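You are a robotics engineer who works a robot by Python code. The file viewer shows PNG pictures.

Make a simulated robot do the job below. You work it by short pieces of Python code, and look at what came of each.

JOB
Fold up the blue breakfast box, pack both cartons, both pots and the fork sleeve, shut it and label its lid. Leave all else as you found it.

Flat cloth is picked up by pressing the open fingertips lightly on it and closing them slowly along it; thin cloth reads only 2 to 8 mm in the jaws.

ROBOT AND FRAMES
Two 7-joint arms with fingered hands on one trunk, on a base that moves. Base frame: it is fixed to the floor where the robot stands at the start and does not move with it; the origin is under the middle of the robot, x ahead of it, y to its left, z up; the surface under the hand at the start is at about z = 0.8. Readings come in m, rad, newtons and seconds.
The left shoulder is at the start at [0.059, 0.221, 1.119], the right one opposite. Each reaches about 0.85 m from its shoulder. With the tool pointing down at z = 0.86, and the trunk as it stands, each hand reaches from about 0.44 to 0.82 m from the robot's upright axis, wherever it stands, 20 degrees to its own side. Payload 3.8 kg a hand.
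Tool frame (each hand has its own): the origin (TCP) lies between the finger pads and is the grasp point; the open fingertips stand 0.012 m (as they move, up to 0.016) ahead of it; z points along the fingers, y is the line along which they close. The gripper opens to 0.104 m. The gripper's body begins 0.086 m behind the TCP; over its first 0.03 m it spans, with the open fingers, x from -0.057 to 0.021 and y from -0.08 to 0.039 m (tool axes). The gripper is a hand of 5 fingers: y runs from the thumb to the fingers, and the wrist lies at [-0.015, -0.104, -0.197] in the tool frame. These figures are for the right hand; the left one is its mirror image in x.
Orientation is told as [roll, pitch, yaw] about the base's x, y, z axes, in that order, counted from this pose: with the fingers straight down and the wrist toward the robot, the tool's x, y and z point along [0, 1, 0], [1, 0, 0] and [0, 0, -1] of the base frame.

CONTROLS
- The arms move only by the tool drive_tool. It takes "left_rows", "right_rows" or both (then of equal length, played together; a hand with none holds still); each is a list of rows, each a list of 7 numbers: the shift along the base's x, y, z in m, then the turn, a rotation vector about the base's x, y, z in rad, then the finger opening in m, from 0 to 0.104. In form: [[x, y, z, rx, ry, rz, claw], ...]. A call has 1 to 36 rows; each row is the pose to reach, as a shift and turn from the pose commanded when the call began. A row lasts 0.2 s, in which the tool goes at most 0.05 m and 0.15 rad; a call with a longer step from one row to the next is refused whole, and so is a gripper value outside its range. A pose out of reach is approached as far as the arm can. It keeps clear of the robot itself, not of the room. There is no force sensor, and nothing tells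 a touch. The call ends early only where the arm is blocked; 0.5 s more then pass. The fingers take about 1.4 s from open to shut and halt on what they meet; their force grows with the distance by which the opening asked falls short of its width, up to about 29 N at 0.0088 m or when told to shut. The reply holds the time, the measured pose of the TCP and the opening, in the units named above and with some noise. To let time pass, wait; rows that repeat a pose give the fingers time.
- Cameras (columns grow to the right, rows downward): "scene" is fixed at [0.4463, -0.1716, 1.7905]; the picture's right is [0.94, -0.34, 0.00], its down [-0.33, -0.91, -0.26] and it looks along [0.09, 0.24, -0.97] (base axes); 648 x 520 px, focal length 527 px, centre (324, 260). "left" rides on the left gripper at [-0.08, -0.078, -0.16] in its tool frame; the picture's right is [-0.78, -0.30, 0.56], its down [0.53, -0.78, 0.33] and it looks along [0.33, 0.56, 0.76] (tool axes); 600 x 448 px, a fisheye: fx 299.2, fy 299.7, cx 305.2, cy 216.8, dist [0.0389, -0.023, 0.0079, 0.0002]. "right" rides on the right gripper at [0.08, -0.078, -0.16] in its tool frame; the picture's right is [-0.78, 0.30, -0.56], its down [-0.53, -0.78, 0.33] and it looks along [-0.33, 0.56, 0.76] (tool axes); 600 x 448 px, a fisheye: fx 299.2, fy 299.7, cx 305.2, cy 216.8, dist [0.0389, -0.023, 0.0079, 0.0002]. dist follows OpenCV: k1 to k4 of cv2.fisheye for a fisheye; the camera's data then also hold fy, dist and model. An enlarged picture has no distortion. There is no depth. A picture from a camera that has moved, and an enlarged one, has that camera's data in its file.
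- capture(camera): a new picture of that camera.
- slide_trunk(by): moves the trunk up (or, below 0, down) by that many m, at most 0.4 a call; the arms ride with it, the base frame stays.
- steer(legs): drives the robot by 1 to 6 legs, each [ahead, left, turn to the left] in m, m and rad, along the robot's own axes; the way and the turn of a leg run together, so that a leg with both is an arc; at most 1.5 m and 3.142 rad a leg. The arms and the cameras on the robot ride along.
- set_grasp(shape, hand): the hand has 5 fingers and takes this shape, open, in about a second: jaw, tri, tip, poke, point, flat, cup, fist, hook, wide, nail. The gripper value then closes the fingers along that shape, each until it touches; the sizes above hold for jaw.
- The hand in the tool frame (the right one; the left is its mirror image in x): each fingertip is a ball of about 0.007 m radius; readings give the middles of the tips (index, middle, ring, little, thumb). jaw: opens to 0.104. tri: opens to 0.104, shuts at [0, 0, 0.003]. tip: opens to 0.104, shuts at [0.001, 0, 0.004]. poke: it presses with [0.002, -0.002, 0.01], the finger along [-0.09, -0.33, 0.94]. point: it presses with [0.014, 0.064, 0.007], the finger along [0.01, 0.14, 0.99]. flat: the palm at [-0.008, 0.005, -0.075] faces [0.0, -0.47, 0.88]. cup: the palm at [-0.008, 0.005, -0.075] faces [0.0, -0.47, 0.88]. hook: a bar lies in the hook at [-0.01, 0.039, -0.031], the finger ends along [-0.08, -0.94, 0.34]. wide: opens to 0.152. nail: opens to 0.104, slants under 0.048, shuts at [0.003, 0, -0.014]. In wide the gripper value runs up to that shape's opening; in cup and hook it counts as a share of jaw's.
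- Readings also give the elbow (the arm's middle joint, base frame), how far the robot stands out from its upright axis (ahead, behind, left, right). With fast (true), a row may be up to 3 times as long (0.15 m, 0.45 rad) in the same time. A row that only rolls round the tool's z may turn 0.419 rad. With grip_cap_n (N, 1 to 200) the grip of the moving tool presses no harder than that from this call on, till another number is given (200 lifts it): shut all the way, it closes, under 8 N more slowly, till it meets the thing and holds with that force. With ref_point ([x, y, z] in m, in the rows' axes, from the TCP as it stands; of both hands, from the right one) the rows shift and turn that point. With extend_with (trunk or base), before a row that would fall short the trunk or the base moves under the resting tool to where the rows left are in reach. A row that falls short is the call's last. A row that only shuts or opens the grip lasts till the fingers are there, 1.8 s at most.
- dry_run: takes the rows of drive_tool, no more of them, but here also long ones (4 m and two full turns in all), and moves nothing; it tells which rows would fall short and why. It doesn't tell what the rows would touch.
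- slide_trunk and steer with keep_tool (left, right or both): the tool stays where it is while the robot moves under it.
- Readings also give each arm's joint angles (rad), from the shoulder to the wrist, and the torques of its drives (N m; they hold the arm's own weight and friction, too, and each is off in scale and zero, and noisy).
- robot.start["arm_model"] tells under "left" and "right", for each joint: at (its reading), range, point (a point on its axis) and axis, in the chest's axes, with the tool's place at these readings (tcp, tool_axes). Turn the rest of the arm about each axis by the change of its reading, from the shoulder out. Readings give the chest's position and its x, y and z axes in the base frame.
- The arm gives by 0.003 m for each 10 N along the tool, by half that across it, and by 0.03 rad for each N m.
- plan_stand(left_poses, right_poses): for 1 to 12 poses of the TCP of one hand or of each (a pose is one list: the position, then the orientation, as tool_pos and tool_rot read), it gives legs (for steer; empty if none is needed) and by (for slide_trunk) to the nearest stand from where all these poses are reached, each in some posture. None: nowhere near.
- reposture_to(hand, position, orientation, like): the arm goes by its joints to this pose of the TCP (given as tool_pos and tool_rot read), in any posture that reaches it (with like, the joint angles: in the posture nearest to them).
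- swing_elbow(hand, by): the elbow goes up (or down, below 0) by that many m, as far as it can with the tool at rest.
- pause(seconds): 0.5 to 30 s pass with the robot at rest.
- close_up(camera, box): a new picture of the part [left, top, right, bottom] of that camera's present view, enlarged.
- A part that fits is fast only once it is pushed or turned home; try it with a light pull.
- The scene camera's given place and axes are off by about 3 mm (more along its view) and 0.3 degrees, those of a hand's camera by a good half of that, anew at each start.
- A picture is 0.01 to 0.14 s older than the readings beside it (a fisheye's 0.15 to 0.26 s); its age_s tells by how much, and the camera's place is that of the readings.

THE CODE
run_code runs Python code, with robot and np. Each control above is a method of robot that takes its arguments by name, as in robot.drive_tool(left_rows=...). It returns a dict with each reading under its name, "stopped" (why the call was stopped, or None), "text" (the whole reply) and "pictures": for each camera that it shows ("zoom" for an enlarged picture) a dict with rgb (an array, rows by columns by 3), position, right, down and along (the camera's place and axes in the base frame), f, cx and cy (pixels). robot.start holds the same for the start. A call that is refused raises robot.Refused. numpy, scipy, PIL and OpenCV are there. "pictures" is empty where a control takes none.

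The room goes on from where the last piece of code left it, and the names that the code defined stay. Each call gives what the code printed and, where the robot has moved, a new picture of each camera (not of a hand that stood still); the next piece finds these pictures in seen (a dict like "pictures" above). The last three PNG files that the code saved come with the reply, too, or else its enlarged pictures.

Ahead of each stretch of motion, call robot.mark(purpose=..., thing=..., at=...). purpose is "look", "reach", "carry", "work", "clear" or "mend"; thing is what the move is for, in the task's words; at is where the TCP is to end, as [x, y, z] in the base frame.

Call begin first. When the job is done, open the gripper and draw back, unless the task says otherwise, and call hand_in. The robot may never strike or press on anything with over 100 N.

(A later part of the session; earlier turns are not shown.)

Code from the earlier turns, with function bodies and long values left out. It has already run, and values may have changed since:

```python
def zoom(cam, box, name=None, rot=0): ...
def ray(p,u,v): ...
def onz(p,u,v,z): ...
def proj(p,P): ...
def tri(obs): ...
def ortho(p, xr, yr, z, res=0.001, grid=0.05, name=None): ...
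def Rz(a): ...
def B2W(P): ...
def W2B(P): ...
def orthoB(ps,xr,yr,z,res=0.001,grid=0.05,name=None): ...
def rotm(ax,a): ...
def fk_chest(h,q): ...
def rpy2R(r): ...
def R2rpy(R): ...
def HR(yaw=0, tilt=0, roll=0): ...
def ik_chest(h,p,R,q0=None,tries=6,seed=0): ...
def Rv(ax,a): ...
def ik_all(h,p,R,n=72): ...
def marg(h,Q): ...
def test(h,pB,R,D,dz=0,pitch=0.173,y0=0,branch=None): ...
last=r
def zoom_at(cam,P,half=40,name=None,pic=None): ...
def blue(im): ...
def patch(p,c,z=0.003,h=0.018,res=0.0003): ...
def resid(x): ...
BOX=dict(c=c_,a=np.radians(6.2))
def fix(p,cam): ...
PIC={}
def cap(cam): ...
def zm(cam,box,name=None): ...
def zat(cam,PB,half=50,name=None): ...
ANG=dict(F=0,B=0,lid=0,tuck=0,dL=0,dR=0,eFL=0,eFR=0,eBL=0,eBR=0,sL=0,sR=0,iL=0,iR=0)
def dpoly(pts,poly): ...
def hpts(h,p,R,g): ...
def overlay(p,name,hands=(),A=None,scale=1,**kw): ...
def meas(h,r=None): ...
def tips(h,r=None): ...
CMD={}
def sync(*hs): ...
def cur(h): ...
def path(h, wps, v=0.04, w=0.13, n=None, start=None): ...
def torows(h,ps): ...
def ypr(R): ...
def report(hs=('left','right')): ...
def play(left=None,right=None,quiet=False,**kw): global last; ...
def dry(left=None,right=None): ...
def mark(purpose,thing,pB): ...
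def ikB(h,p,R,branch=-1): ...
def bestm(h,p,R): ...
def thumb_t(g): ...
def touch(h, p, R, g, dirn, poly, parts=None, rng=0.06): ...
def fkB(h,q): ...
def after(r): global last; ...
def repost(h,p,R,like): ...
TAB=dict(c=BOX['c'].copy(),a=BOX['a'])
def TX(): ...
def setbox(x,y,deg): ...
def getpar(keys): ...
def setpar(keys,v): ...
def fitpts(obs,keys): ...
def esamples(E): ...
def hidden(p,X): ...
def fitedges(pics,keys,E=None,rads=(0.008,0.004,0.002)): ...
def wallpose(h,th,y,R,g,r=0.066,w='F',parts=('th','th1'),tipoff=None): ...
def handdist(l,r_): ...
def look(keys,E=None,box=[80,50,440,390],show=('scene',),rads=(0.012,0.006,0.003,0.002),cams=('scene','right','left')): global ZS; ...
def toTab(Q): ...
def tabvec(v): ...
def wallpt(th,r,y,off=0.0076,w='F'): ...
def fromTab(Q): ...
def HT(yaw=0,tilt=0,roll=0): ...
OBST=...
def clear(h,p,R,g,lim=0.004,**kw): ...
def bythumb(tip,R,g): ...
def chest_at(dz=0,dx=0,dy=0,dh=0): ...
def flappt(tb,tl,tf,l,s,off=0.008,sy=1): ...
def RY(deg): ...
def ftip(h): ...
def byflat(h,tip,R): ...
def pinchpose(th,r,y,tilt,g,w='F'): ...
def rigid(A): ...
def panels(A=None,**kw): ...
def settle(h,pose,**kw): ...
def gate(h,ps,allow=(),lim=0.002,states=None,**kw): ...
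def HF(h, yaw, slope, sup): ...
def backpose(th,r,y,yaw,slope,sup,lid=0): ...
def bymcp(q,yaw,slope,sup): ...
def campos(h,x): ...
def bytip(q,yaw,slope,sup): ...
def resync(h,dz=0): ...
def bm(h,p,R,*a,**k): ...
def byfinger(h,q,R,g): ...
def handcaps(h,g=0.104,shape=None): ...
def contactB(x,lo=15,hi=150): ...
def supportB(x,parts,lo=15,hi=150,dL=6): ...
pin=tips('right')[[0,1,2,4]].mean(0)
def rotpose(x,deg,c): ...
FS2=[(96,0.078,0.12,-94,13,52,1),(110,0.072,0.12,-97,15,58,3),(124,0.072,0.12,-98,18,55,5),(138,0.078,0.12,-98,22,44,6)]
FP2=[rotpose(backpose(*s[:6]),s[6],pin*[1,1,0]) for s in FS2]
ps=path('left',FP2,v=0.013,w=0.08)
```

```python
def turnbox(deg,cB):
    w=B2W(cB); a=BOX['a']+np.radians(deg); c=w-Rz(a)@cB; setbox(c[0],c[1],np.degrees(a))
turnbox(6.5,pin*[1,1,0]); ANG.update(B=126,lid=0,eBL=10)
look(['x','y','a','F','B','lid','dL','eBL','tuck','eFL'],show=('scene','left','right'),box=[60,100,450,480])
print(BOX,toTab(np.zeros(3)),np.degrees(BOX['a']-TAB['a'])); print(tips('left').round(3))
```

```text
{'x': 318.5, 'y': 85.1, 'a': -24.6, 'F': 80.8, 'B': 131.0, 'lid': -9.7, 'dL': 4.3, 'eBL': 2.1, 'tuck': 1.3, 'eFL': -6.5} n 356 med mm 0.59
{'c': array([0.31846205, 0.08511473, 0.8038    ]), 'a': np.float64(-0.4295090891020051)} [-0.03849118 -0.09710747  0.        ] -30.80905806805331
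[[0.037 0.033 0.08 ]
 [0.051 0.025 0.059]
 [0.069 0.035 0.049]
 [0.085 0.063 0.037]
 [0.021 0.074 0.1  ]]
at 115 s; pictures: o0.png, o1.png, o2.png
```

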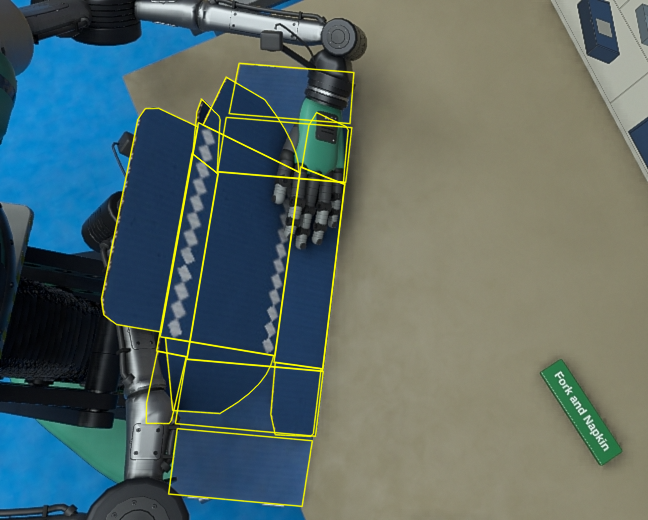

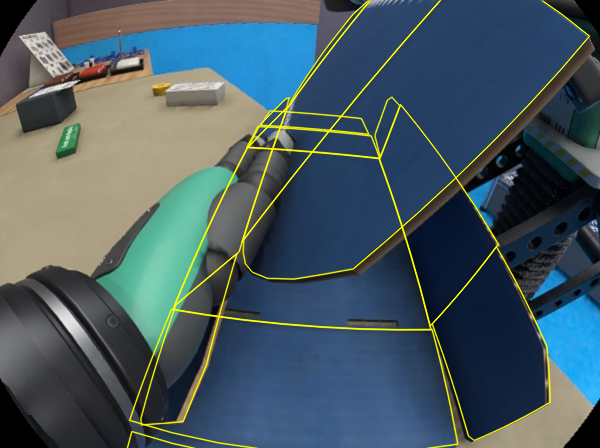

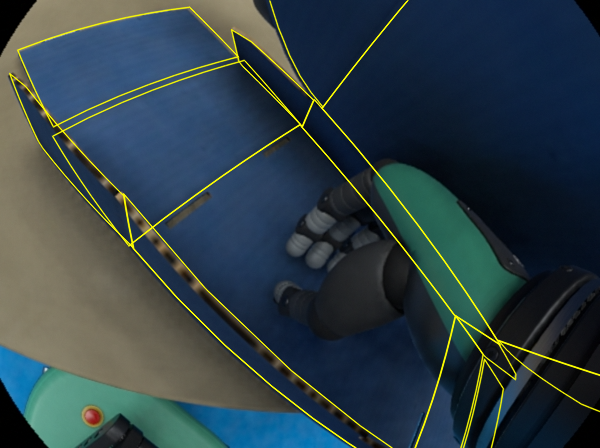

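```python
def abouthinge(x,deg,c=np.array([.0915,0,.0008])):
    Q=RY(deg); return (c+Q@(x[0]-c),Q@x[1])+tuple(x[2:])
c0=cur('left'); x1=abouthinge(c0,8); print(x1[0]-c0[0], (x1[0]+x1[1]@ftip('left')).round(3),bm('left',*x1[:2]),clear('left',*x1,lim=0.008,B=139))
mark('work','back wall of the box',x1[0])
play(left=path('left',[x1],v=0.005,w=0.05))
after(robot.pause(seconds=12))
ANG.update(B=137,lid=-17)
look(['x','y','a','F','B','lid','dL','eBL','tuck','eFL'],show=('scene','left'),box=[60,100,450,480]); report()
```

```text
[-0.00261631 -0.         -0.01375234] [0.042 0.024 0.052] 0.82 ['B/ring -7', 'eBL/neck 6', 'lid/th1 -11', 'dL/th2 -13']
t 116.2 rows 4
left p [-0.0031  0.111   0.0228] err [ 5.1  2.3 10.2] ypr [-69.5  18.3 -37.4] g 0.0959 q [0.251, 0.775, -0.117, 1.635, 1.929, -1.66, -0.85] tq [-1.48, 7.19, -1.1, 4.62, -1.56, -2.94, -1.18]
{'x': 319.8, 'y': 86.7, 'a': -20.8, 'F': 80.6, 'B': 134.5, 'lid': -11.4, 'dL': 2.6, 'eBL': 0.7, 'tuck': 0.3, 'eFL': -6.9} n 369 med mm 0.57
left p [0.0048 0.1081 0.0229] err [ 6.3  1.  10.3] ypr [-72.3  18.4 -38. ] g 0.0959 q [0.246, 0.773, -0.113, 1.635, 1.934, -1.653, -0.843] tq [-1.49, 7.95, -0.94, 4.46, -1.85, -3.69, -1.47]
right p [-0.0297  0.0546  0.0126] err [-5.3  2.4  7.1] ypr [14.4  4.6  0.1] g 0.0204 q [1.424, 0.024, -1.806, 1.962, 0.482, -1.553, 1.71] tq [10.45, 3.98, 2.55, -4.69, -0.62, -1.25, -0.07]
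at 128 s; pictures: scene, right, left, o0.png, o1.png
```

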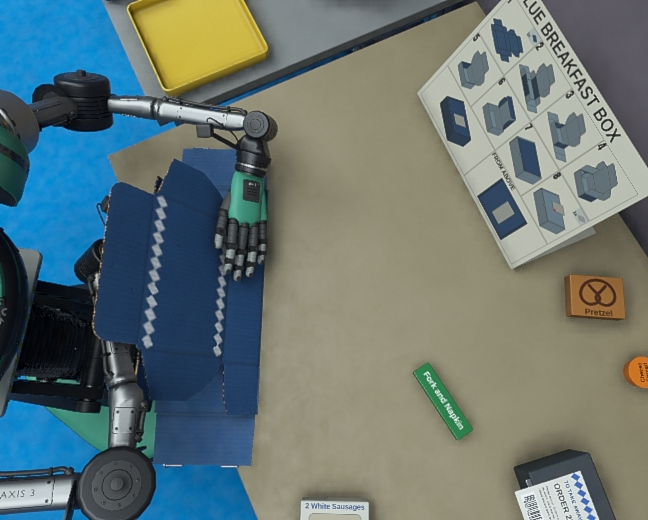

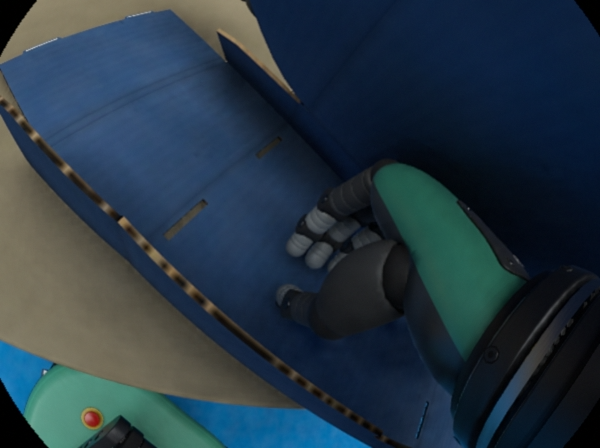

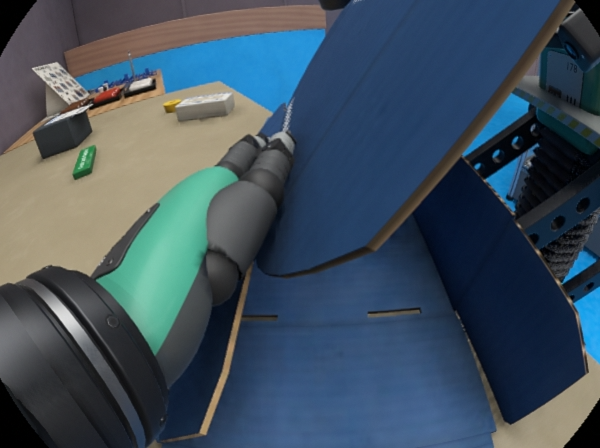

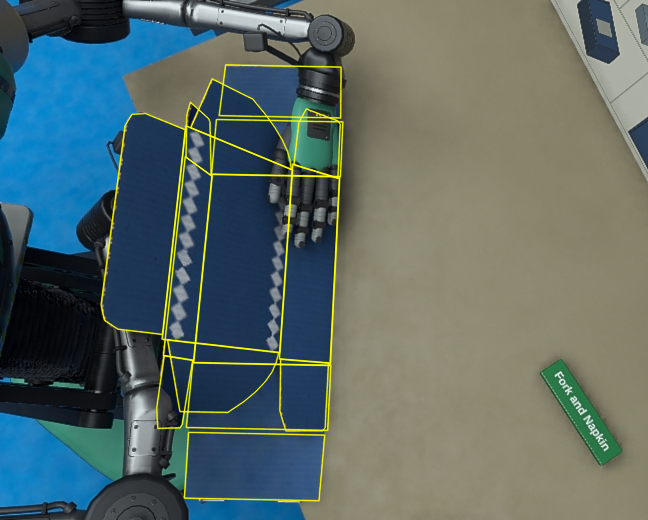

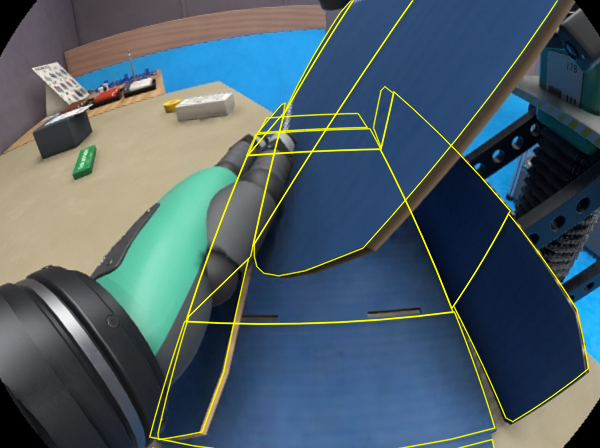

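```python
def earframe(k,e,th=None):
    w,s=k[1],k[2]; sx=-1 if w=='F' else 1; sy=1 if s=='L' else -1; X,Y,Z=np.eye(3); t=np.radians(ANG[w] if th is None else th); e=np.radians(e)
    o=X*sx*.0915+Z*.0008+Y*sy*.13; u=X*sx*np.cos(t)+Z*np.sin(t); n=-X*sx*np.sin(t)+Z*np.cos(t)
    v=Y*sy*np.cos(e)+n*np.sin(e); out=Y*sy*np.sin(e)-n*np.cos(e)
    return o,u,v,out
def earpose(h,k,e,r,uu,R,g,ref,th=None):
    o,u,v,out=earframe(k,e,th); kw={k:e}; 
    if th is not None: kw[k[1]]=th
    return (touch(h,o+u*uu+v*r-R@ref,R,g,out,panels(**kw)[k],rng=0.045),R,g)
A0=dict(B=76,lid=-2,dL=0,tuck=0)
rp=meas('right')
for e in range(90,175,10): print(e,clear('right',*rp,lim=0.008,**dict(A0,eBL=e,eFL=e,F=81)))
for e,yaw,sl,sup in [(0,-95,32,50),(30,-92,35,50),(60,-88,38,50),(90,-80,40,45),(120,-70,42,45),(145,-62,44,45),(162,-58,45,45)]:
    x=earpose('left','eBL',e,0.058,0.035,HF('left',yaw,sl,sup),.104,ftip('left'),th=76)
    print(e,(x[0]+x[1]@ftip('left')).round(3),bm('left',*x[:2]),clear('left',*x,lim=0.01,**dict(A0,eBL=e)),handdist(x,rp))
```

```text
90 ['base/th -1', 'table/th 1']
100 ['base/th -1', 'table/th 1']
110 ['base/th -1', 'table/th 1']
120 ['base/th -1', 'table/th 1']
130 ['base/th -1', 'table/th 1']
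140 ['base/th -1', 'eFL/th2 -2', 'table/th 1']
150 ['base/th -1', 'eFL/th2 -13', 'table/th 1']
160 ['base/th -1', 'eFL/th2 -9', 'table/th 1']
170 ['base/th -1', 'eFL/th2 6', 'table/th 1']
0 [0.128 0.188 0.028] 0.42 ['eBL/idx -0', 'table/lit -2'] (np.float64(0.143), 'idx', 'idx1')
30 [0.093 0.193 0.036] 0.53 ['eBL/idx -0', 'sL/ring 10', 'table/lit 9'] (np.float64(0.125), 'idx', 'idx1')
60 [0.061 0.176 0.045] 0.68 ['eBL/idx -0'] (np.float64(0.094), 'idx', 'idx1')
90 [0.044 0.142 0.049] 0.62 ['eBL/idx -0'] (np.float64(0.054), 'idx', 'idx1')
120 [0.047 0.108 0.048] 0.39 ['eBL/mid -0'] (np.float64(0.025), 'idx', 'idx1')
145 [0.061 0.087 0.044] 0.28 ['eBL/mid -0'] (np.float64(0.006), 'th', 'idx1')
162 [0.075 0.077 0.041] 0.25 ['eBL/mid -0'] (np.float64(0.011), 'th', 'idx1')
at 128 s; pictures: none, as the robot has not moved
```

```python
def mind(h,x,skip=(),**kw):
    N,Q,rr=hpts(h,*x[:3]); best=(9,'')
    for k,poly in panels(**kw).items():
        if k in skip: continue
        d=dpoly(Q,poly)-rr-.0008; i=np.argmin(d)
        if d[i]<best[0]: best=(round(float(d[i]),3),k+'/'+N[i])
    T=toTab(Q)
    for k,(lo,hi) in OBST.items():
        d=np.linalg.norm(np.maximum(np.maximum(np.array(lo)-T,T-np.array(hi)),0),axis=1)-rr; i=np.argmin(d)
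        if d[i]<best[0]: best=(round(float(d[i]),3),k+'/'+N[i])
    return best
import itertools
for e in (0,60,120,145,162):
    res=[]
    for yaw,sl,sup in itertools.product((-100,-90,-80,-70),(25,35,45),(45,60,75)):
        x=earpose('left','eBL',e,0.058,0.045,HF('left',yaw,sl,sup),.104,ftip('left'),th=76)
        m=mind('left',x,skip=('eBL',),**dict(A0,eBL=e)); hd=handdist(x,rp); b=bm('left',*x[:2])
        res.append((round(min(m[0],hd[0],b*0.04),3),(yaw,sl,sup),m,hd[0],b,(x[0]+x[1]@ftip('left')).round(3).tolist()))
    res.sort(key=lambda z:-z[0]); print('e',e)
    for r_ in res[:6]: print('  ',r_)
```

```text
e 0
   (0.018, (-100, 45, 45), (0.018, 'table/ring'), np.float64(0.143), 0.47, [0.131, 0.188, 0.037])
   (0.018, (-90, 45, 45), (0.018, 'table/ring'), np.float64(0.142), 0.6, [0.132, 0.188, 0.037])
   (0.018, (-90, 45, 75), (0.018, 'table/lit'), np.float64(0.14), 0.48, [0.124, 0.188, 0.039])
   (0.018, (-80, 45, 75), (0.018, 'table/lit'), np.float64(0.14), 0.59, [0.125, 0.188, 0.039])
   (0.017, (-100, 45, 60), (0.017, 'table/ring'), np.float64(0.142), 0.44, [0.129, 0.188, 0.038])
   (0.017, (-100, 45, 75), (0.018, 'table/lit'), np.float64(0.141), 0.42, [0.125, 0.188, 0.039])
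e 60
   (0.03, (-90, 45, 45), (0.03, 'sL/ring'), np.float64(0.096), 0.77, [0.064, 0.177, 0.054])
   (0.029, (-80, 45, 45), (0.03, 'sL/ring'), np.float64(0.096), 0.73, [0.065, 0.179, 0.054])
   (0.028, (-90, 45, 60), (0.028, 'iL/lit'), np.float64(0.097), 0.71, [0.064, 0.178, 0.054])
   (0.025, (-80, 45, 60), (0.028, 'iL/lit'), np.float64(0.096), 0.62, [0.065, 0.179, 0.054])
   (0.024, (-70, 45, 45), (0.029, 'sL/ring'), np.float64(0.095), 0.59, [0.066, 0.181, 0.054])
   (0.023, (-90, 35, 45), (0.023, 'iL/lit'), np.float64(0.096), 0.63, [0.062, 0.175, 0.054])
e 120
   (0.028, (-90, 35, 45), (0.028, 'sL/lit'), np.float64(0.034), 0.75, [0.05, 0.108, 0.058])
   (0.026, (-90, 45, 45), (0.026, 'dL/lit1'), np.float64(0.032), 0.64, [0.05, 0.108, 0.058])
   (0.025, (-90, 35, 60), (0.025, 'sL/lit'), np.float64(0.037), 0.67, [0.05, 0.108, 0.058])
   (0.025, (-90, 45, 60), (0.034, 'sL/lit'), np.float64(0.034), 0.63, [0.05, 0.108, 0.058])
   (0.024, (-100, 35, 60), (0.025, 'sL/lit'), np.float64(0.038), 0.6, [0.05, 0.108, 0.058])
   (0.024, (-100, 45, 60), (0.025, 'dL/lit1'), np.float64(0.035), 0.59, [0.05, 0.108, 0.058])
e 145
   (0.026, (-90, 45, 75), (0.027, 'B/lit1'), np.float64(0.041), 0.64, [0.063, 0.087, 0.054])
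   (0.022, (-80, 35, 60), (0.022, 'sL/lit'), np.float64(0.036), 0.6, [0.063, 0.087, 0.054])
   (0.021, (-90, 35, 75), (0.021, 'sL/lit'), np.float64(0.042), 0.59, [0.063, 0.087, 0.054])
   (0.021, (-80, 35, 75), (0.021, 'sL/lit'), np.float64(0.043), 0.59, [0.063, 0.087, 0.054])
   (0.02, (-80, 45, 60), (0.029, 'B/lit'), np.float64(0.033), 0.51, [0.063, 0.087, 0.054])
   (0.02, (-80, 45, 75), (0.03, 'sL/lit'), np.float64(0.041), 0.5, [0.063, 0.087, 0.054])
e 162
   (0.017, (-80, 35, 75), (0.017, 'B/mid'), np.float64(0.05), 0.62, [0.077, 0.077, 0.051])
   (0.017, (-80, 45, 75), (0.017, 'B/mid'), np.float64(0.049), 0.53, [0.077, 0.077, 0.051])
   (0.017, (-70, 35, 60), (0.017, 'B/ring'), np.float64(0.032), 0.47, [0.077, 0.077, 0.051])
   (0.017, (-70, 35, 75), (0.017, 'B/mid'), np.float64(0.046), 0.46, [0.077, 0.077, 0.051])
   (0.016, (-70, 45, 60), (0.017, 'B/mid'), np.float64(0.034), 0.4, [0.077, 0.077, 0.051])
   (0.016, (-70, 45, 75), (0.017, 'B/mid'), np.float64(0.049), 0.39, [0.077, 0.077, 0.051])
at 128 s; pictures: none, as the robot has not moved
```

```python
ANG.update(lid=-2,dL=0,tuck=0,eBL=0)
Wr=[backpose(112,0.072,0.122,-95,22,52),backpose(90,0.068,0.135,-92,30,62),bytip([0.152,0.10,0.05],-90,37,70),bytip([0.158,0.16,0.043],-90,41,70),bytip([0.14,0.19,0.039],-89,43,64)]
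ps=path('left',Wr,v=0.025,w=0.1)
def supportB2(x,lo=55,hi=140):
    N,Q,rr=hpts('left',*x)
    for th in np.arange(hi,lo,-1.):
        P=panels(B=th); ds=[(dpoly(Q,P[k])-rr) for k in('B','lid','dL','eBL')]; j=np.argmin([d.min() for d in ds])
        if ds[j].min()<0: return th,('B','lid','dL','eBL')[j],N[np.argmin(ds[j])]
for i,x in enumerate(ps): print(i,supportB2(x),bm('left',*x[:2]),mind('left',x,skip=('B','lid','dL','eBL','tuck')))
```

```text
0 (np.float64(136.0), 'lid', 'th') 0.8 (0.021, 'base/lit')
1 (np.float64(127.0), 'lid', 'th') 0.77 (0.025, 'base/lit')
2 (np.float64(118.0), 'lid', 'th1') 0.76 (0.027, 'table/lit')
3 (np.float64(110.0), 'lid', 'th1') 0.75 (0.021, 'table/lit')
4 (np.float64(100.0), 'lid', 'th1') 0.75 (0.011, 'table/lit')
5 (np.float64(91.0), 'dL', 'th2') 0.68 (0.002, 'table/lit')
6 (np.float64(88.0), 'dL', 'th2') 0.58 (0.005, 'table/lit')
7 (np.float64(87.0), 'dL', 'th2') 0.55 (0.02, 'table/lit')
8 (np.float64(84.0), 'dL', 'th1') 0.51 (0.021, 'table/lit')
9 (np.float64(82.0), 'dL', 'th1') 0.5 (0.02, 'table/lit')
10 (np.float64(77.0), 'dL', 'th') 0.48 (0.018, 'table/lit')
11 (np.float64(59.0), 'eBL', 'idx') 0.55 (0.018, 'table/lit')
12 (np.float64(66.0), 'eBL', 'idx') 0.55 (0.016, 'table/lit')
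at 128 s; pictures: none, as the robot has not moved
```

```python
Wr=[backpose(112,0.078,0.122,-95,22,52),backpose(90,0.085,0.13,-92,30,62),bytip([0.178,0.085,0.058],-90,37,70),bytip([0.182,0.16,0.047],-90,41,70),bytip([0.15,0.195,0.04],-89,43,64)]
ps=path('left',Wr,v=0.028,w=0.1)
for i,x in enumerate(ps): print(i,supportB2(x),bm('left',*x[:2]),mind('left',x,skip=('B','lid','dL','eBL','tuck')))
if all(mind('left',x,skip=('B','lid','dL','eBL','tuck'))[0]>0.008 for x in ps):
    mark('reach','back left ear of the box',ps[-1][0]); play(left=ps)
    ANG.update(B=76)
    look(['x','y','a','F','B','lid','dL','eBL','tuck','eFL'],show=('scene','left','right'),box=[90,100,480,480])
```

```text
0 (np.float64(137.0), 'lid', 'th') 0.8 (0.021, 'base/lit')
1 (np.float64(127.0), 'lid', 'th') 0.77 (0.026, 'base/lit')
2 (np.float64(117.0), 'lid', 'th1') 0.75 (0.03, 'table/lit')
3 (np.float64(109.0), 'lid', 'th1') 0.74 (0.027, 'table/lit')
4 (np.float64(100.0), 'lid', 'th1') 0.73 (0.022, 'table/lit')
5 (np.float64(91.0), 'dL', 'th2') 0.62 (0.017, 'table/lit')
6 (np.float64(82.0), 'dL', 'th2') 0.56 (0.024, 'table/lit')
7 (np.float64(76.0), 'dL', 'th2') 0.52 (0.03, 'table/lit')
8 (np.float64(75.0), 'dL', 'th2') 0.49 (0.028, 'table/lit')
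9 (np.float64(72.0), 'dL', 'th1') 0.49 (0.025, 'table/lit')
10 (np.float64(69.0), 'dL', 'th') 0.51 (0.022, 'table/lit')
11 None 0.53 (0.019, 'table/lit')
12 (np.float64(58.0), 'eBL', 'idx') 0.55 (0.017, 'table/lit')
t 132.0 rows 13
left p [0.0708 0.2624 0.0586] err [1.3 0.2 0.9] ypr [-50.9 -12.4 -47.1] g 0.0959 q [0.627, 0.976, -0.264, 1.199, 1.82, -1.833, -0.469] tq [10.53, 10.04, 6.68, 3.42, 0.92, -0.02, -0.15]
{'x': 319.5, 'y': 86.6, 'a': -20.7, 'F': 80.7, 'B': 64.5, 'lid': 17.4, 'dL': 367.1, 'eBL': -0.3, 'tuck': -29.4, 'eFL': -6.0} n 445 med mm 0.64
at 132 s; pictures: scene, left, o0.png, o1.png, o2.png
```

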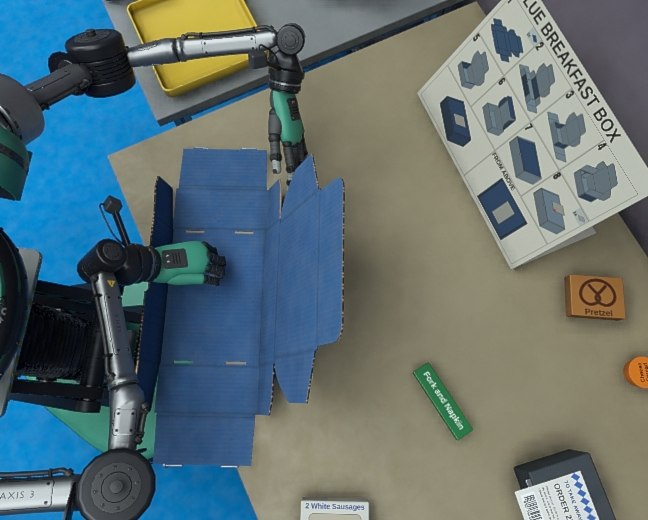

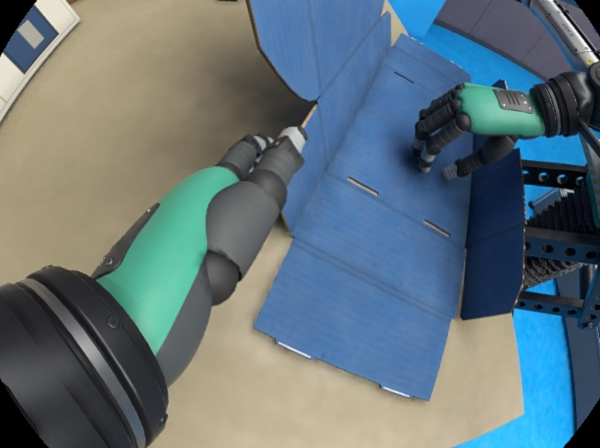

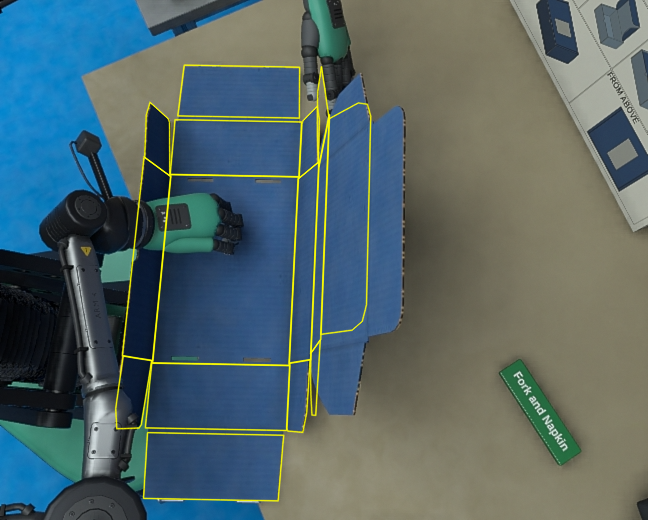

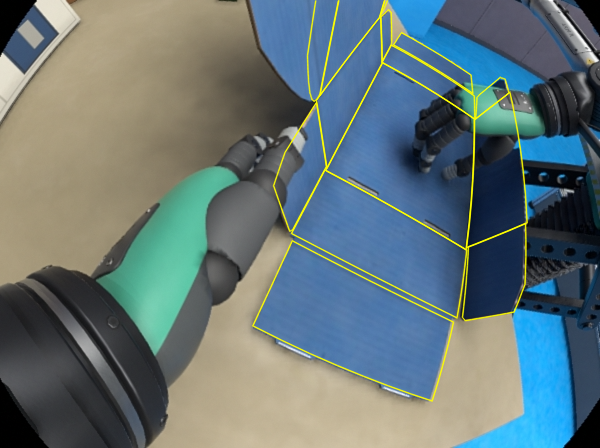

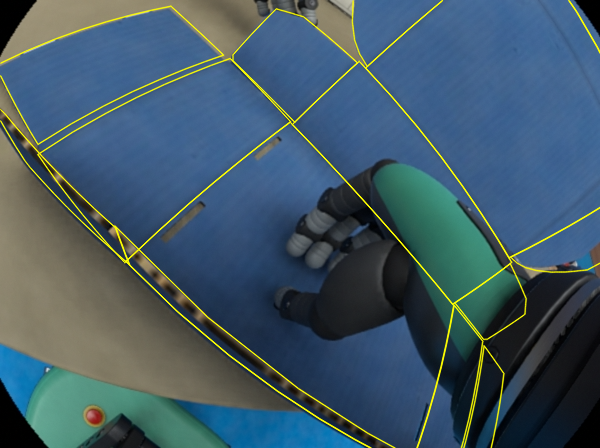

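```python
ANG.update(B=64.5,lid=-3,dL=0,tuck=0)
look(['x','y','a','F','B','lid','dL','eBL','tuck','eFL'],show=('scene','left'),box=[90,100,480,480],rads=(0.008,0.004,0.002))
print(tips('left').round(3))
```

```text
{'x': 319.5, 'y': 86.8, 'a': -20.7, 'F': 80.7, 'B': 65.2, 'lid': 0.9, 'dL': 1.3, 'eBL': -0.7, 'tuck': -22.5, 'eFL': -6.1} n 465 med mm 0.65
[[0.143 0.191 0.064]
 [0.15  0.195 0.039]
 [0.162 0.214 0.03 ]
 [0.166 0.247 0.027]
 [0.12  0.214 0.107]]
at 132 s; pictures: o0.png, o1.png
```

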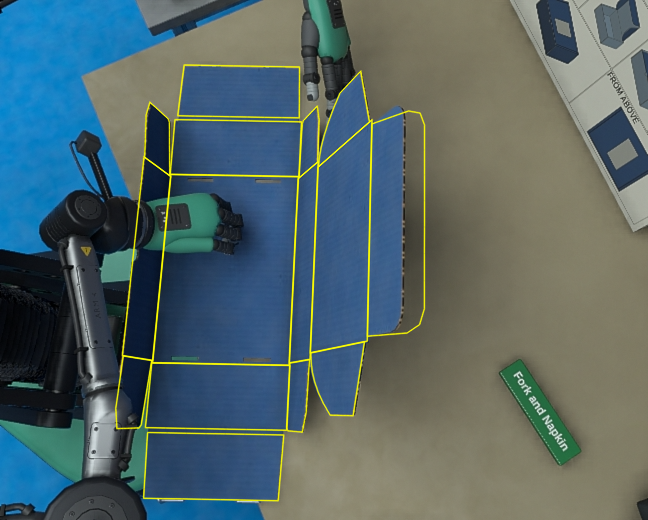

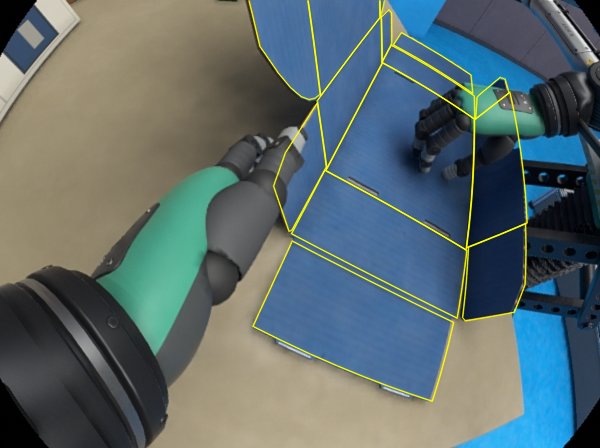

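```python
ANG.update(tuck=0,lid=0.5,dL=0,eBL=0)
rp=meas('right')
ES=[(15,67,0.062,0.036,-89,43,62),(45,69,0.064,0.034,-89,43,58),(75,67,0.065,0.032,-89,42,56),(105,63,0.065,0.032,-88,42,58),(130,59,0.065,0.032,-85,42,62),(154,55,0.065,0.034,-80,42,68)]
EP=[]
for e,b,r,uu,yaw,sl,sup in ES:
    x=earpose('left','eBL',e,r,uu,HF('left',yaw,sl,sup),.104,ftip('left'),th=b); EP.append(x)
    print(e,(x[0]+x[1]@ftip('left')).round(3),bm('left',*x[:2]),clear('left',*x,lim=0.012,B=b,eBL=e),handdist(x,rp),clear('right',*rp,lim=0.01,B=b,eBL=e)[1:-1])
```

```text
15 [0.117 0.197 0.029] 0.58 ['eBL/idx -0', 'table/lit 7'] (np.float64(0.138), 'idx', 'idx1') []
45 [0.078 0.193 0.042] 0.62 ['eBL/idx -0'] (np.float64(0.114), 'idx', 'idx1') []
75 [0.05  0.163 0.053] 0.74 ['eBL/idx -0'] (np.float64(0.078), 'idx', 'idx1') []
105 [0.048 0.121 0.059] 0.66 ['eBL/mid -0'] (np.float64(0.041), 'idx', 'idx1') []
130 [0.061 0.095 0.057] 0.6 ['eBL/mid -0'] (np.float64(0.035), 'idx', 'idx1') []
154 [0.081 0.075 0.049] 0.57 ['eBL/mid -0'] (np.float64(0.043), 'th', 'idx1') []
at 132 s; pictures: none, as the robot has not moved
```

```python
EP[0]=(EP[0][0]+[0,0,0.005],)+EP[0][1:]
ps=path('left',EP,v=0.02,w=0.1)
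mark('work','back left ear of the box',ps[-1][0]); play(left=ps)
ANG.update(B=57,eBL=150)
look(['x','y','a','F','B','lid','eBL'],show=('scene','left','right'),box=[90,100,480,480],rads=(0.008,0.004,0.002))
print(tips('left').round(3))
```

```text
t 135.1 rows 13
left p [-0.0087  0.1234  0.0718] err [ 1.  -2.5  1.3] ypr [-40.6 -13.8 -50.5] g 0.0001 q [-0.016, 1.154, 0.026, 1.946, 1.981, -1.319, 0.0] tq [6.44, 9.17, 7.91, 2.76, 0.92, 0.6, -0.21]
{'x': 320.0, 'y': 86.6, 'a': -20.7, 'F': 80.6, 'B': 49.4, 'lid': 13.9, 'eBL': 153.8} n 385 med mm 0.61
[[0.073 0.067 0.073]
 [0.086 0.074 0.054]
 [0.087 0.092 0.039]
 [0.084 0.126 0.035]
 [0.05  0.087 0.118]]
at 135 s; pictures: scene, left, o0.png, o1.png, o2.png
```

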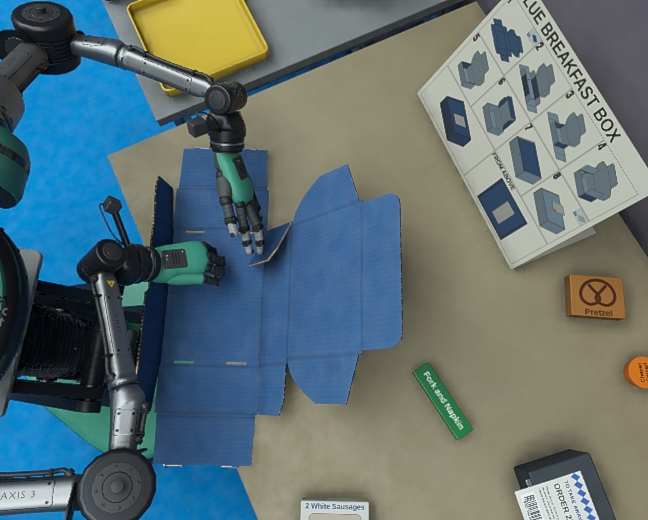

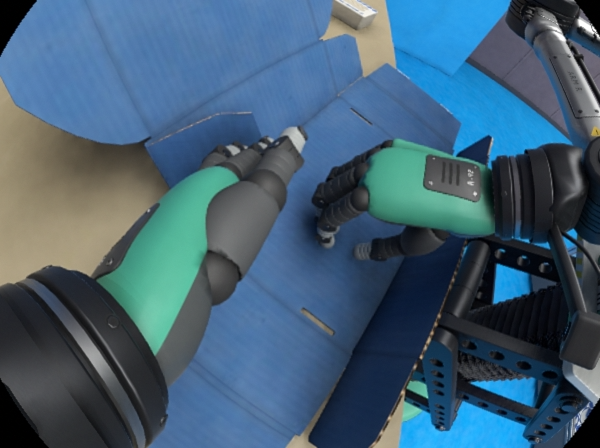

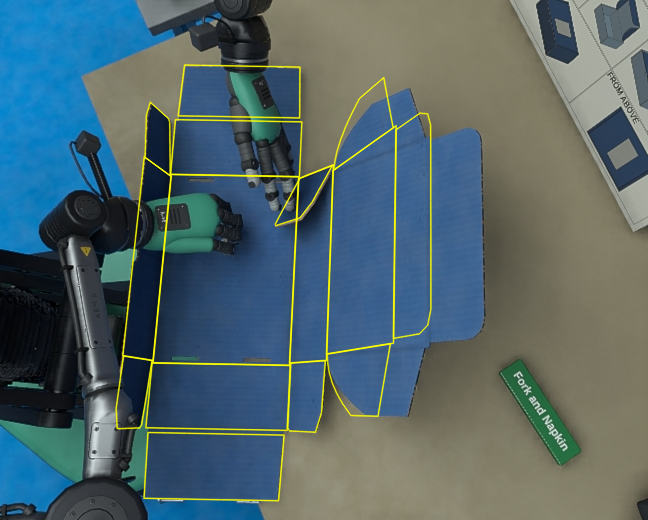

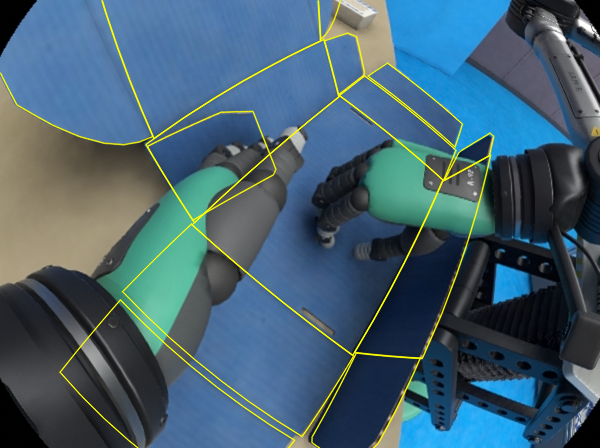

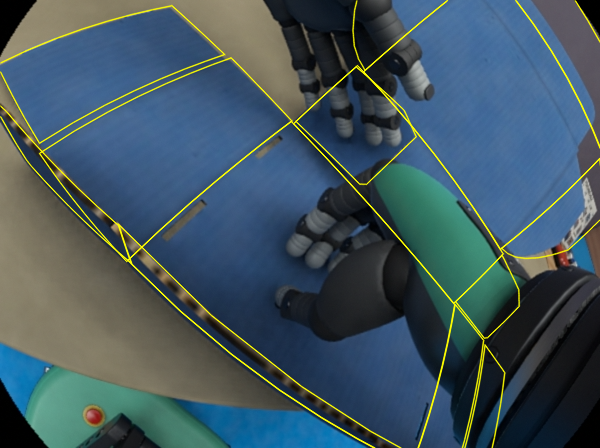

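```python
ANG.update(B=65,lid=0.5,eBL=86)
PR=pinchpose(84,0.058,0.0,6,0.0)
print('pinch',PR[0],bm('right',*PR[:2]),clear('right',*PR,lim=0.01,F=84,eFL=160))
for e in (-6,40,90,125,155):
    res=[]
    for yaw,sl,sup in itertools.product((-110,-100,-90,-75,-60),(30,42,54),(45,60,75)):
        x=earpose('left','eFL',e,0.064,0.04,HF('left',yaw,sl,sup),.104,ftip('left'),th=84)
        m=mind('left',x,skip=('eFL',),F=84,eFL=e); hd=handdist(x,PR); b=bm('left',*x[:2])
        res.append((round(min(m[0],hd[0],b*0.04),3),(yaw,sl,sup),m,hd,b,(x[0]+x[1]@ftip('left')).round(3).tolist(),clear('left',*x,lim=0.001,F=84,eFL=e)))
    res.sort(key=lambda z:-z[0]); print('e',e)
    for r_ in res[:5]: print('  ',r_)
```

```text
pinch [-0.09787624  0.          0.06146584] 0.27 ['F/th -9']
e -6
   (0.016, (-90, 42, 45), (0.016, 'iL/lit'), (np.float64(0.153), 'th', 'cam'), 0.42, [-0.122, 0.192, 0.038], ['eFL/ring -0'])
   (0.015, (-90, 42, 60), (0.015, 'table/lit'), (np.float64(0.145), 'th', 'cam'), 0.41, [-0.116, 0.192, 0.038], ['eFL/ring -0'])
   (0.015, (-90, 42, 75), (0.015, 'table/lit'), (np.float64(0.14), 'th', 'cam'), 0.39, [-0.114, 0.192, 0.039], ['eFL/mid -0'])
   (0.014, (-110, 42, 75), (0.014, 'table/lit'), (np.float64(0.145), 'th', 'cam'), 0.51, [-0.125, 0.191, 0.037], ['eFL/mid1 -0'])
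   (0.014, (-110, 54, 45), (0.02, 'table/ring'), (np.float64(0.152), 'th', 'cam'), 0.34, [-0.137, 0.19, 0.036], ['eFL/ring -0'])
e 40
   (0.022, (-110, 54, 45), (0.023, 'sL/ring'), (np.float64(0.163), 'idx', 'idx1'), 0.54, [-0.061, 0.184, 0.044], ['eFL/mid -0'])
   (0.021, (-110, 54, 60), (0.022, 'sL/ring'), (np.float64(0.157), 'th', 'cam'), 0.53, [-0.061, 0.184, 0.044], ['eFL/mid -0'])
   (0.021, (-110, 54, 75), (0.022, 'sL/ring'), (np.float64(0.152), 'th', 'cam'), 0.53, [-0.061, 0.184, 0.044], ['eFL/mid -0'])
   (0.019, (-110, 42, 45), (0.019, 'iL/lit'), (np.float64(0.165), 'mid', 'idx1'), 0.67, [-0.062, 0.185, 0.044], ['eFL/ring -0'])
   (0.019, (-100, 42, 45), (0.019, 'iL/lit'), (np.float64(0.163), 'idx', 'idx1'), 0.63, [-0.061, 0.184, 0.044], ['eFL/mid -0'])
e 90
   (0.023, (-110, 42, 45), (0.023, 'sL/lit'), (np.float64(0.122), 'idx', 'idx1'), 0.69, [-0.032, 0.138, 0.047], ['eFL/mid -0'])
   (0.023, (-100, 42, 45), (0.023, 'sL/lit'), (np.float64(0.119), 'idx', 'idx1'), 0.6, [-0.032, 0.138, 0.047], ['eFL/mid -0'])
   (0.022, (-110, 54, 45), (0.028, 'sL/ring'), (np.float64(0.119), 'idx', 'idx1'), 0.54, [-0.032, 0.138, 0.047], ['eFL/mid -0'])
   (0.021, (-110, 54, 60), (0.027, 'sL/ring'), (np.float64(0.117), 'idx', 'idx1'), 0.53, [-0.032, 0.141, 0.047], ['eFL/idx -0'])
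   (0.021, (-110, 54, 75), (0.027, 'sL/ring'), (np.float64(0.118), 'idx', 'idx1'), 0.53, [-0.032, 0.145, 0.047], ['eFL/idx -0'])
e 125
   (0.02, (-110, 42, 75), (0.02, 'sL/lit'), (np.float64(0.083), 'idx', 'idx1'), 0.57, [-0.036, 0.105, 0.047], ['eFL/idx -0'])
   (0.02, (-100, 42, 60), (0.021, 'sL/lit'), (np.float64(0.085), 'idx', 'idx1'), 0.51, [-0.034, 0.106, 0.047], ['eFL/idx -0'])
   (0.02, (-100, 42, 75), (0.02, 'sL/lit'), (np.float64(0.083), 'idx', 'idx1'), 0.5, [-0.035, 0.106, 0.047], ['eFL/idx -0'])
   (0.018, (-110, 54, 75), (0.023, 'eBL/lit1'), (np.float64(0.083), 'idx', 'idx1'), 0.46, [-0.033, 0.108, 0.047], ['eFL/idx -0'])
   (0.016, (-100, 42, 45), (0.016, 'eBL/lit'), (np.float64(0.088), 'idx', 'idx1'), 0.52, [-0.034, 0.106, 0.047], ['eFL/idx -0'])
e 155
   (0.016, (-110, 42, 75), (0.016, 'eBL/lit1'), (np.float64(0.055), 'idx', 'idx1'), 0.49, [-0.055, 0.079, 0.045], ['eFL/idx -0'])
   (0.016, (-100, 42, 60), (0.019, 'eBL/lit1'), (np.float64(0.059), 'idx', 'idx1'), 0.41, [-0.051, 0.08, 0.045], ['eFL/idx -0'])
   (0.016, (-100, 42, 75), (0.018, 'base/lit'), (np.float64(0.054), 'idx', 'idx1'), 0.39, [-0.054, 0.079, 0.045], ['eFL/idx -0'])
   (0.015, (-110, 54, 45), (0.016, 'eBL/lit1'), (np.float64(0.063), 'idx', 'idx'), 0.38, [-0.049, 0.082, 0.046], ['eFL/idx -0'])
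   (0.015, (-110, 54, 60), (0.015, 'eBL/lit1'), (np.float64(0.058), 'idx', 'idx1'), 0.37, [-0.049, 0.081, 0.045], ['eFL/idx -0'])
at 135 s; pictures: none, as the robot has not moved
```

```python
ANG.update(F=80.6)
PR=pinchpose(80.6,0.058,-0.005,8,0.05)
c=cur('right')
WR=[(c[0]+[0,-0.005,0.045],c[1],0.025),(np.array([-0.05,0.03,0.108]),HR(8,6),0.04),(PR[0]+[0.0,0,0.055],PR[1],0.05),(PR[0],PR[1],0.05,0.022)]
pr=path('right',WR,v=0.03)
WL=[bytip([0.052,0.105,0.062],-84,42,64),bytip([0.03,0.17,0.07],-88,42,62),bytip([-0.04,0.235,0.075],-92,43,62),bytip([-0.115,0.25,0.06],-95,44,62),bytip([-0.138,0.2,0.042],-96,44,62)]
pl=path('left',WL,v=0.028)
pr=[cur('right')]*5+pr
print(len(pl),len(pr))
for i in range(max(len(pl),len(pr))):
    l=pl[min(i,len(pl)-1)]; r_=pr[min(i,len(pr)-1)]
    print(i,mind('left',l),bm('left',*l[:2]),'|',mind('right',r_),bm('right',*r_[:2]),handdist(l,r_))
```

```text
14 15
0 (-0.01, 'eBL/mid1') 0.56 | (-0.008, 'base/th') 0.44 (np.float64(0.042), 'idx', 'mid1')
1 (-0.01, 'eBL/mid1') 0.56 | (-0.008, 'base/th') 0.44 (np.float64(0.035), 'idx', 'idx1')
2 (-0.007, 'eBL/mid') 0.59 | (-0.008, 'base/th') 0.44 (np.float64(0.043), 'idx', 'idx1')
3 (0.003, 'eBL/idx') 0.61 | (-0.008, 'base/th') 0.44 (np.float64(0.062), 'idx', 'idx1')
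4 (0.025, 'eBL/mid') 0.69 | (-0.008, 'base/th') 0.44 (np.float64(0.081), 'idx', 'idx1')
5 (0.042, 'iL/lit') 0.69 | (0.006, 'base/th') 0.43 (np.float64(0.101), 'idx', 'idx1')
6 (0.044, 'iL/lit') 0.66 | (0.031, 'F/th2') 0.44 (np.float64(0.126), 'idx', 'idx1')
7 (0.045, 'iL/lit') 0.59 | (0.036, 'F/th1') 0.42 (np.float64(0.154), 'idx', 'idx1')
8 (0.044, 'iL/lit') 0.32 | (0.031, 'F/th') 0.39 (np.float64(0.174), 'th', 'cam')
9 (0.033, 'eFL/idx') 0.4 | (0.019, 'F/th') 0.33 (np.float64(0.189), 'th', 'cam')
10 (0.025, 'eFL/mid') 0.44 | (0.022, 'F/th') 0.23 (np.float64(0.208), 'th', 'cam')
11 (0.022, 'eFL/mid') 0.46 | (0.03, 'F/th') 0.21 (np.float64(0.208), 'th', 'cam')
12 (0.017, 'eFL/mid') 0.45 | (0.023, 'F/th') 0.22 (np.float64(0.184), 'th', 'cam')
13 (0.017, 'eFL/mid') 0.42 | (0.022, 'F/th') 0.24 (np.float64(0.157), 'th', 'cam')
14 (0.017, 'eFL/mid') 0.42 | (0.023, 'F/idx') 0.25 (np.float64(0.147), 'th', 'cam')
at 135 s; pictures: none, as the robot has not moved
```

```python
mark('reach','front left ear and front wall of the box',pl[-1][0])
play(left=pl,right=pr)
ANG.update(B=65,lid=0.5,eBL=86)
look(['x','y','a','F','B','lid','eBL','eFL'],show=('scene','left','right'),box=[90,100,480,480],rads=(0.008,0.004,0.002))
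print(tips('right').round(3))
```

```text
t 138.7 rows 15
left p [-0.178   0.3263  0.0809] err [30.6 48.5 22.1] ypr [-57.5 -12.  -45.4] g 0.0001 q [-0.836, 0.899, 0.986, 1.892, 1.981, -1.932, -0.67] tq [-0.46, 6.51, 7.28, 2.28, 0.95, -0.22, -0.2]
right p [-0.0678  0.0166  0.1105] err [33.6 21.6 49.5] ypr [5.4 6.5 0.2] g 0.0438 q [1.55, 0.026, -1.637, 2.218, 0.672, -1.908, 1.876] tq [10.47, -1.31, 7.41, 0.82, -0.81, -0.22, 0.14]
{'x': 319.7, 'y': 85.0, 'a': -20.8, 'F': 79.8, 'B': 51.7, 'lid': 24.6, 'eBL': -280.9, 'eFL': -5.3} n 396 med mm 0.77
[[-0.038  0.027  0.11 ]
 [-0.037  0.01   0.11 ]
 [-0.035 -0.006  0.114]
 [-0.034 -0.02   0.126]
 [-0.099  0.015  0.104]]
at 139 s; pictures: scene, right, left, o0.png, o1.png, o2.png
```

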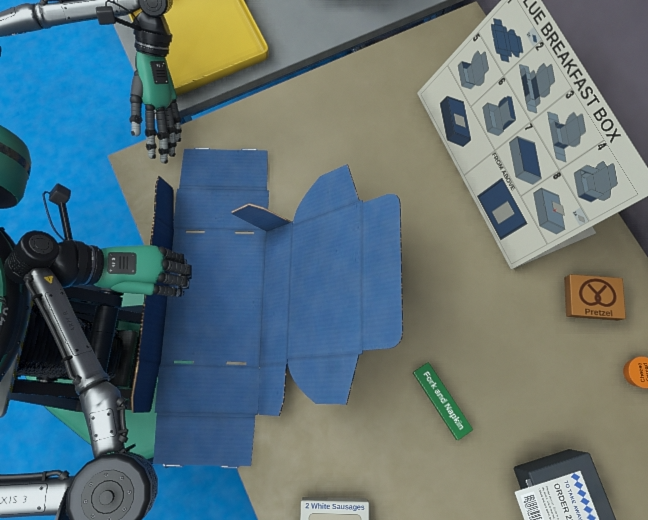

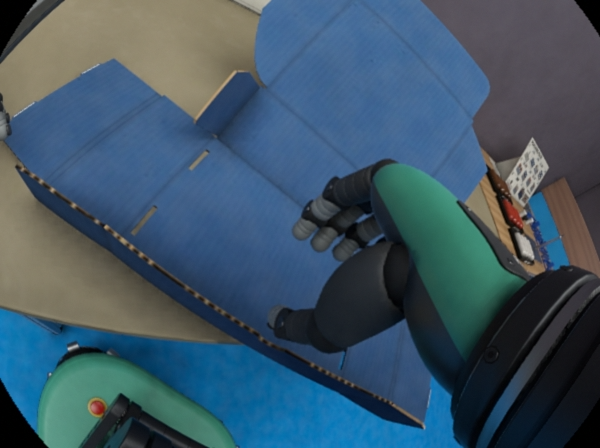

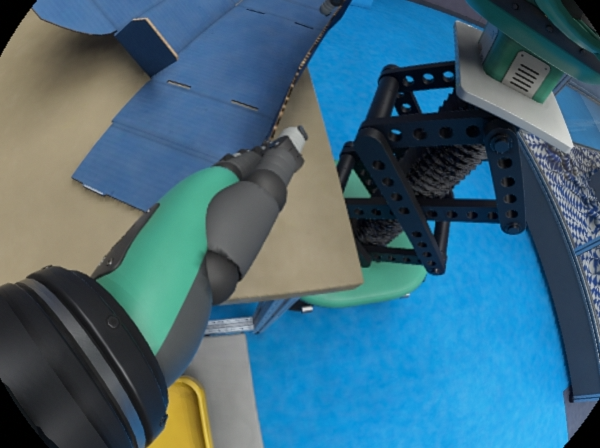

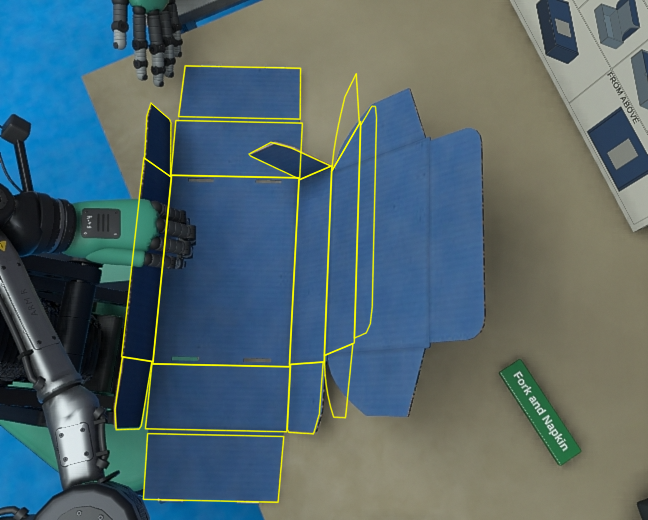

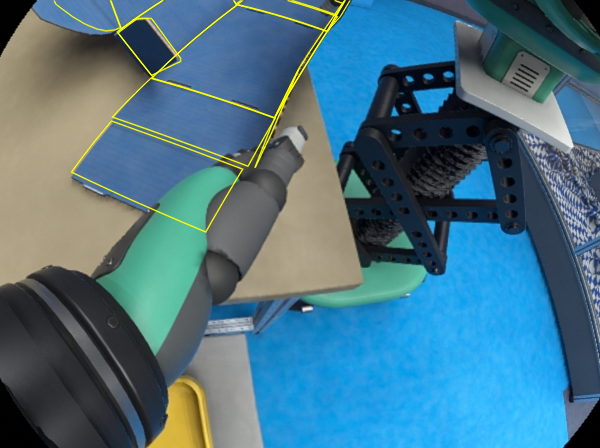

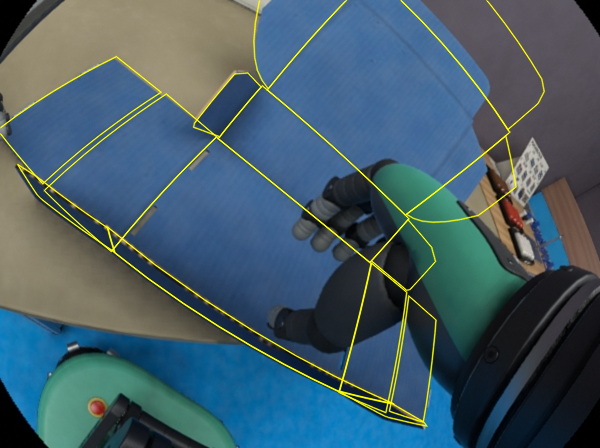

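```python
print(last['text'][:900])
sync(); CMD['right'][2]=0.044
ANG.update(B=51.5,lid=0,eBL=79)
fitedges([ZS,PIC['right'],PIC['left']],['x','y','a','F','B','lid','eBL','eFL','tuck','eFR','eBR'],None,(0.008,0.004,0.002))
print([ (j['range']) for j in robot.start['arm_model']['left']['joints']] if 'joints' in robot.start['arm_model']['left'] else robot.start['arm_model']['left'])
print(tips('left').round(3))
```

```text
t: 138.7
left_tool_pos: [0.2688, 0.4547, 0.8847]
left_tool_rot: [-0.793, 0.209, -1.365]
left_finger_gap: 0.0001
left_shape: flat
left_fingertips: [[-0.0114, 0.0939, -0.0218], [0.0109, 0.1064, -0.0187], [0.0323, 0.0984, -0.0238], [0.055, 0.0761, -0.0362], [-0.0399, 0.0562, -0.0473]]
left_joint angles: [-0.836, 0.899, 0.986, 1.892, 1.981, -1.932, -0.67]
left_joint torques: [-0.46, 6.51, 7.28, 2.28, 0.95, -0.22, -0.2]
left_elbow: [0.0734, 0.5949, 1.0357]
right_tool_pos: [0.2625, 0.126, 0.9143]
right_tool_rot: [0.004, -0.114, -0.266]
right_finger_gap: 0.0438
right_shape: jaw
right_fingertips: [[0.0056, 0.0301, 0.0044], [-0.0113, 0.03, 0.0037], [-0.0271, 0.0306, 0.0002], [-0.0414, 0.0319, -0.0119], [0.0002, -0.0313, 0.0031]]
right_joint angles: [1.55, 0.026, -1.637, 2.218, 0.672, -1.908, 1.876]
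right_joint torques: [10.47, -1.31, 7.41, 0.82, -0.81, -0.22, 0.14]
right_elbow: [0.1687, -0.1859, 
{'x': 320.0, 'y': 86.1, 'a': -20.8, 'F': 79.8, 'B': 49.0, 'lid': -0.8, 'eBL': 79.8, 'eFL': -5.5, 'tuck': -0.6, 'eFR': -6.7, 'eBR': 0.9} n 526 med mm 0.56
{'at': [0.93096, 0.55292, -0.17383, 1.97275, 0.60563, -1.92789, 0.37245], 'range': [[-1.15192, 2.96706], [-0.40143, 2.56563], [-2.56563, 2.56563], [0.03491, 2.51327], [-2.86234, 2.86234], [-2.00713, 2.00713], [-3.00197, 3.00197]], 'point': [[0.0397, 0.1521, 0.0002], [0.0397, 0.2211, 0.0002], [0.0995, 0.2671, -0.0443], [0.2586, 0.3701, -0.1263], [0.3206, 0.347, -0.0397], [0.3967, 0.2709, 0.1557], [0.4368, 0.2709, 0.1181]], 'axis': [[0.0, -1.0, 0.0], [0.5969, 0.0, 0.8023], [-0.6828, -0.5252, 0.5079], [0.3118, -0.8382, -0.4475], [-0.341, 0.3409, -0.8761], [-0.2485, -0.9315, -0.2657], [-0.7302, -0.0001, 0.6832]], 'slides': [False, False, False, False, False, False, False], 'tcp': [0.5335, 0.256, -0.0207], 'tool_axes': [[-0.0001, 1.0, 0.0], [0.9851, 0.0001, 0.172], [0.172, 0.0, -0.9851]]}
[[-0.12   0.249  0.084]
 [-0.104  0.249  0.064]
 [-0.094  0.268  0.054]
 [-0.086  0.301  0.052]
 [-0.137  0.273  0.13 ]]
at 139 s; pictures: none, as the robot has not moved
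```

```python
print(last['text'][900:])
pr=path('right',[(PR[0]+[0.0,0,0.052],PR[1],0.05),(PR[0],PR[1],0.05,0.022)],v=0.03)
dry(right=pr)
pl=path('left',WL[3:],v=0.028); dry(left=pl)
```

```text
1.0889]
right hand out of reach, approached as far as the arm can: row 11 (row 11: the arm would meet the robot's body; short by 0.028 m and 0.052 rad)
left joints allow a turn about the tool's z of: [0.873, -1.92]
right joints allow a turn about the tool's z of: [0.0, -4.712]
trunk travel left (down, up): [-0.218, 0.238]
robot x, y, heading: [-0.0585, 0.1409, -0.438]
stands out: [0.414, 0.356, 0.624, 0.357]
chest position: [-0.0445, 0.1354, 1.1447]
chest axes: [[0.8959, -0.4186, -0.1489], [0.4233, 0.906, -0.0002], [0.1349, -0.0629, 0.9889]]
5 right hand would fall short: row 1, 2, 3, 4, 5 (row 1: the arm would meet the robot's body; short by 0.019 m and 0.035 rad; the last pose is in reach with the trunk moved by 0.1 m; with extend_with the robot looks for a place from which the rows are in reach)
right fingertips at the last pose, as now bent (base frame): [[0.255, 0.113, 0.865], [0.249, 0.097, 0.866], [0.244, 0.081, 0.87], [0.239, 0.068, 0.882], [0.197, 0.128, 0.858]]
4 every row is in reach
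left fingertips at the last pose, as now bent (base frame): [[0.247, 0.326, 0.863], [0.262, 0.321, 0.844], [0.278, 0.334, 0.835], [0.298, 0.362, 0.832], [0.24, 0.354, 0.909]]
at 139 s; pictures: scene
```

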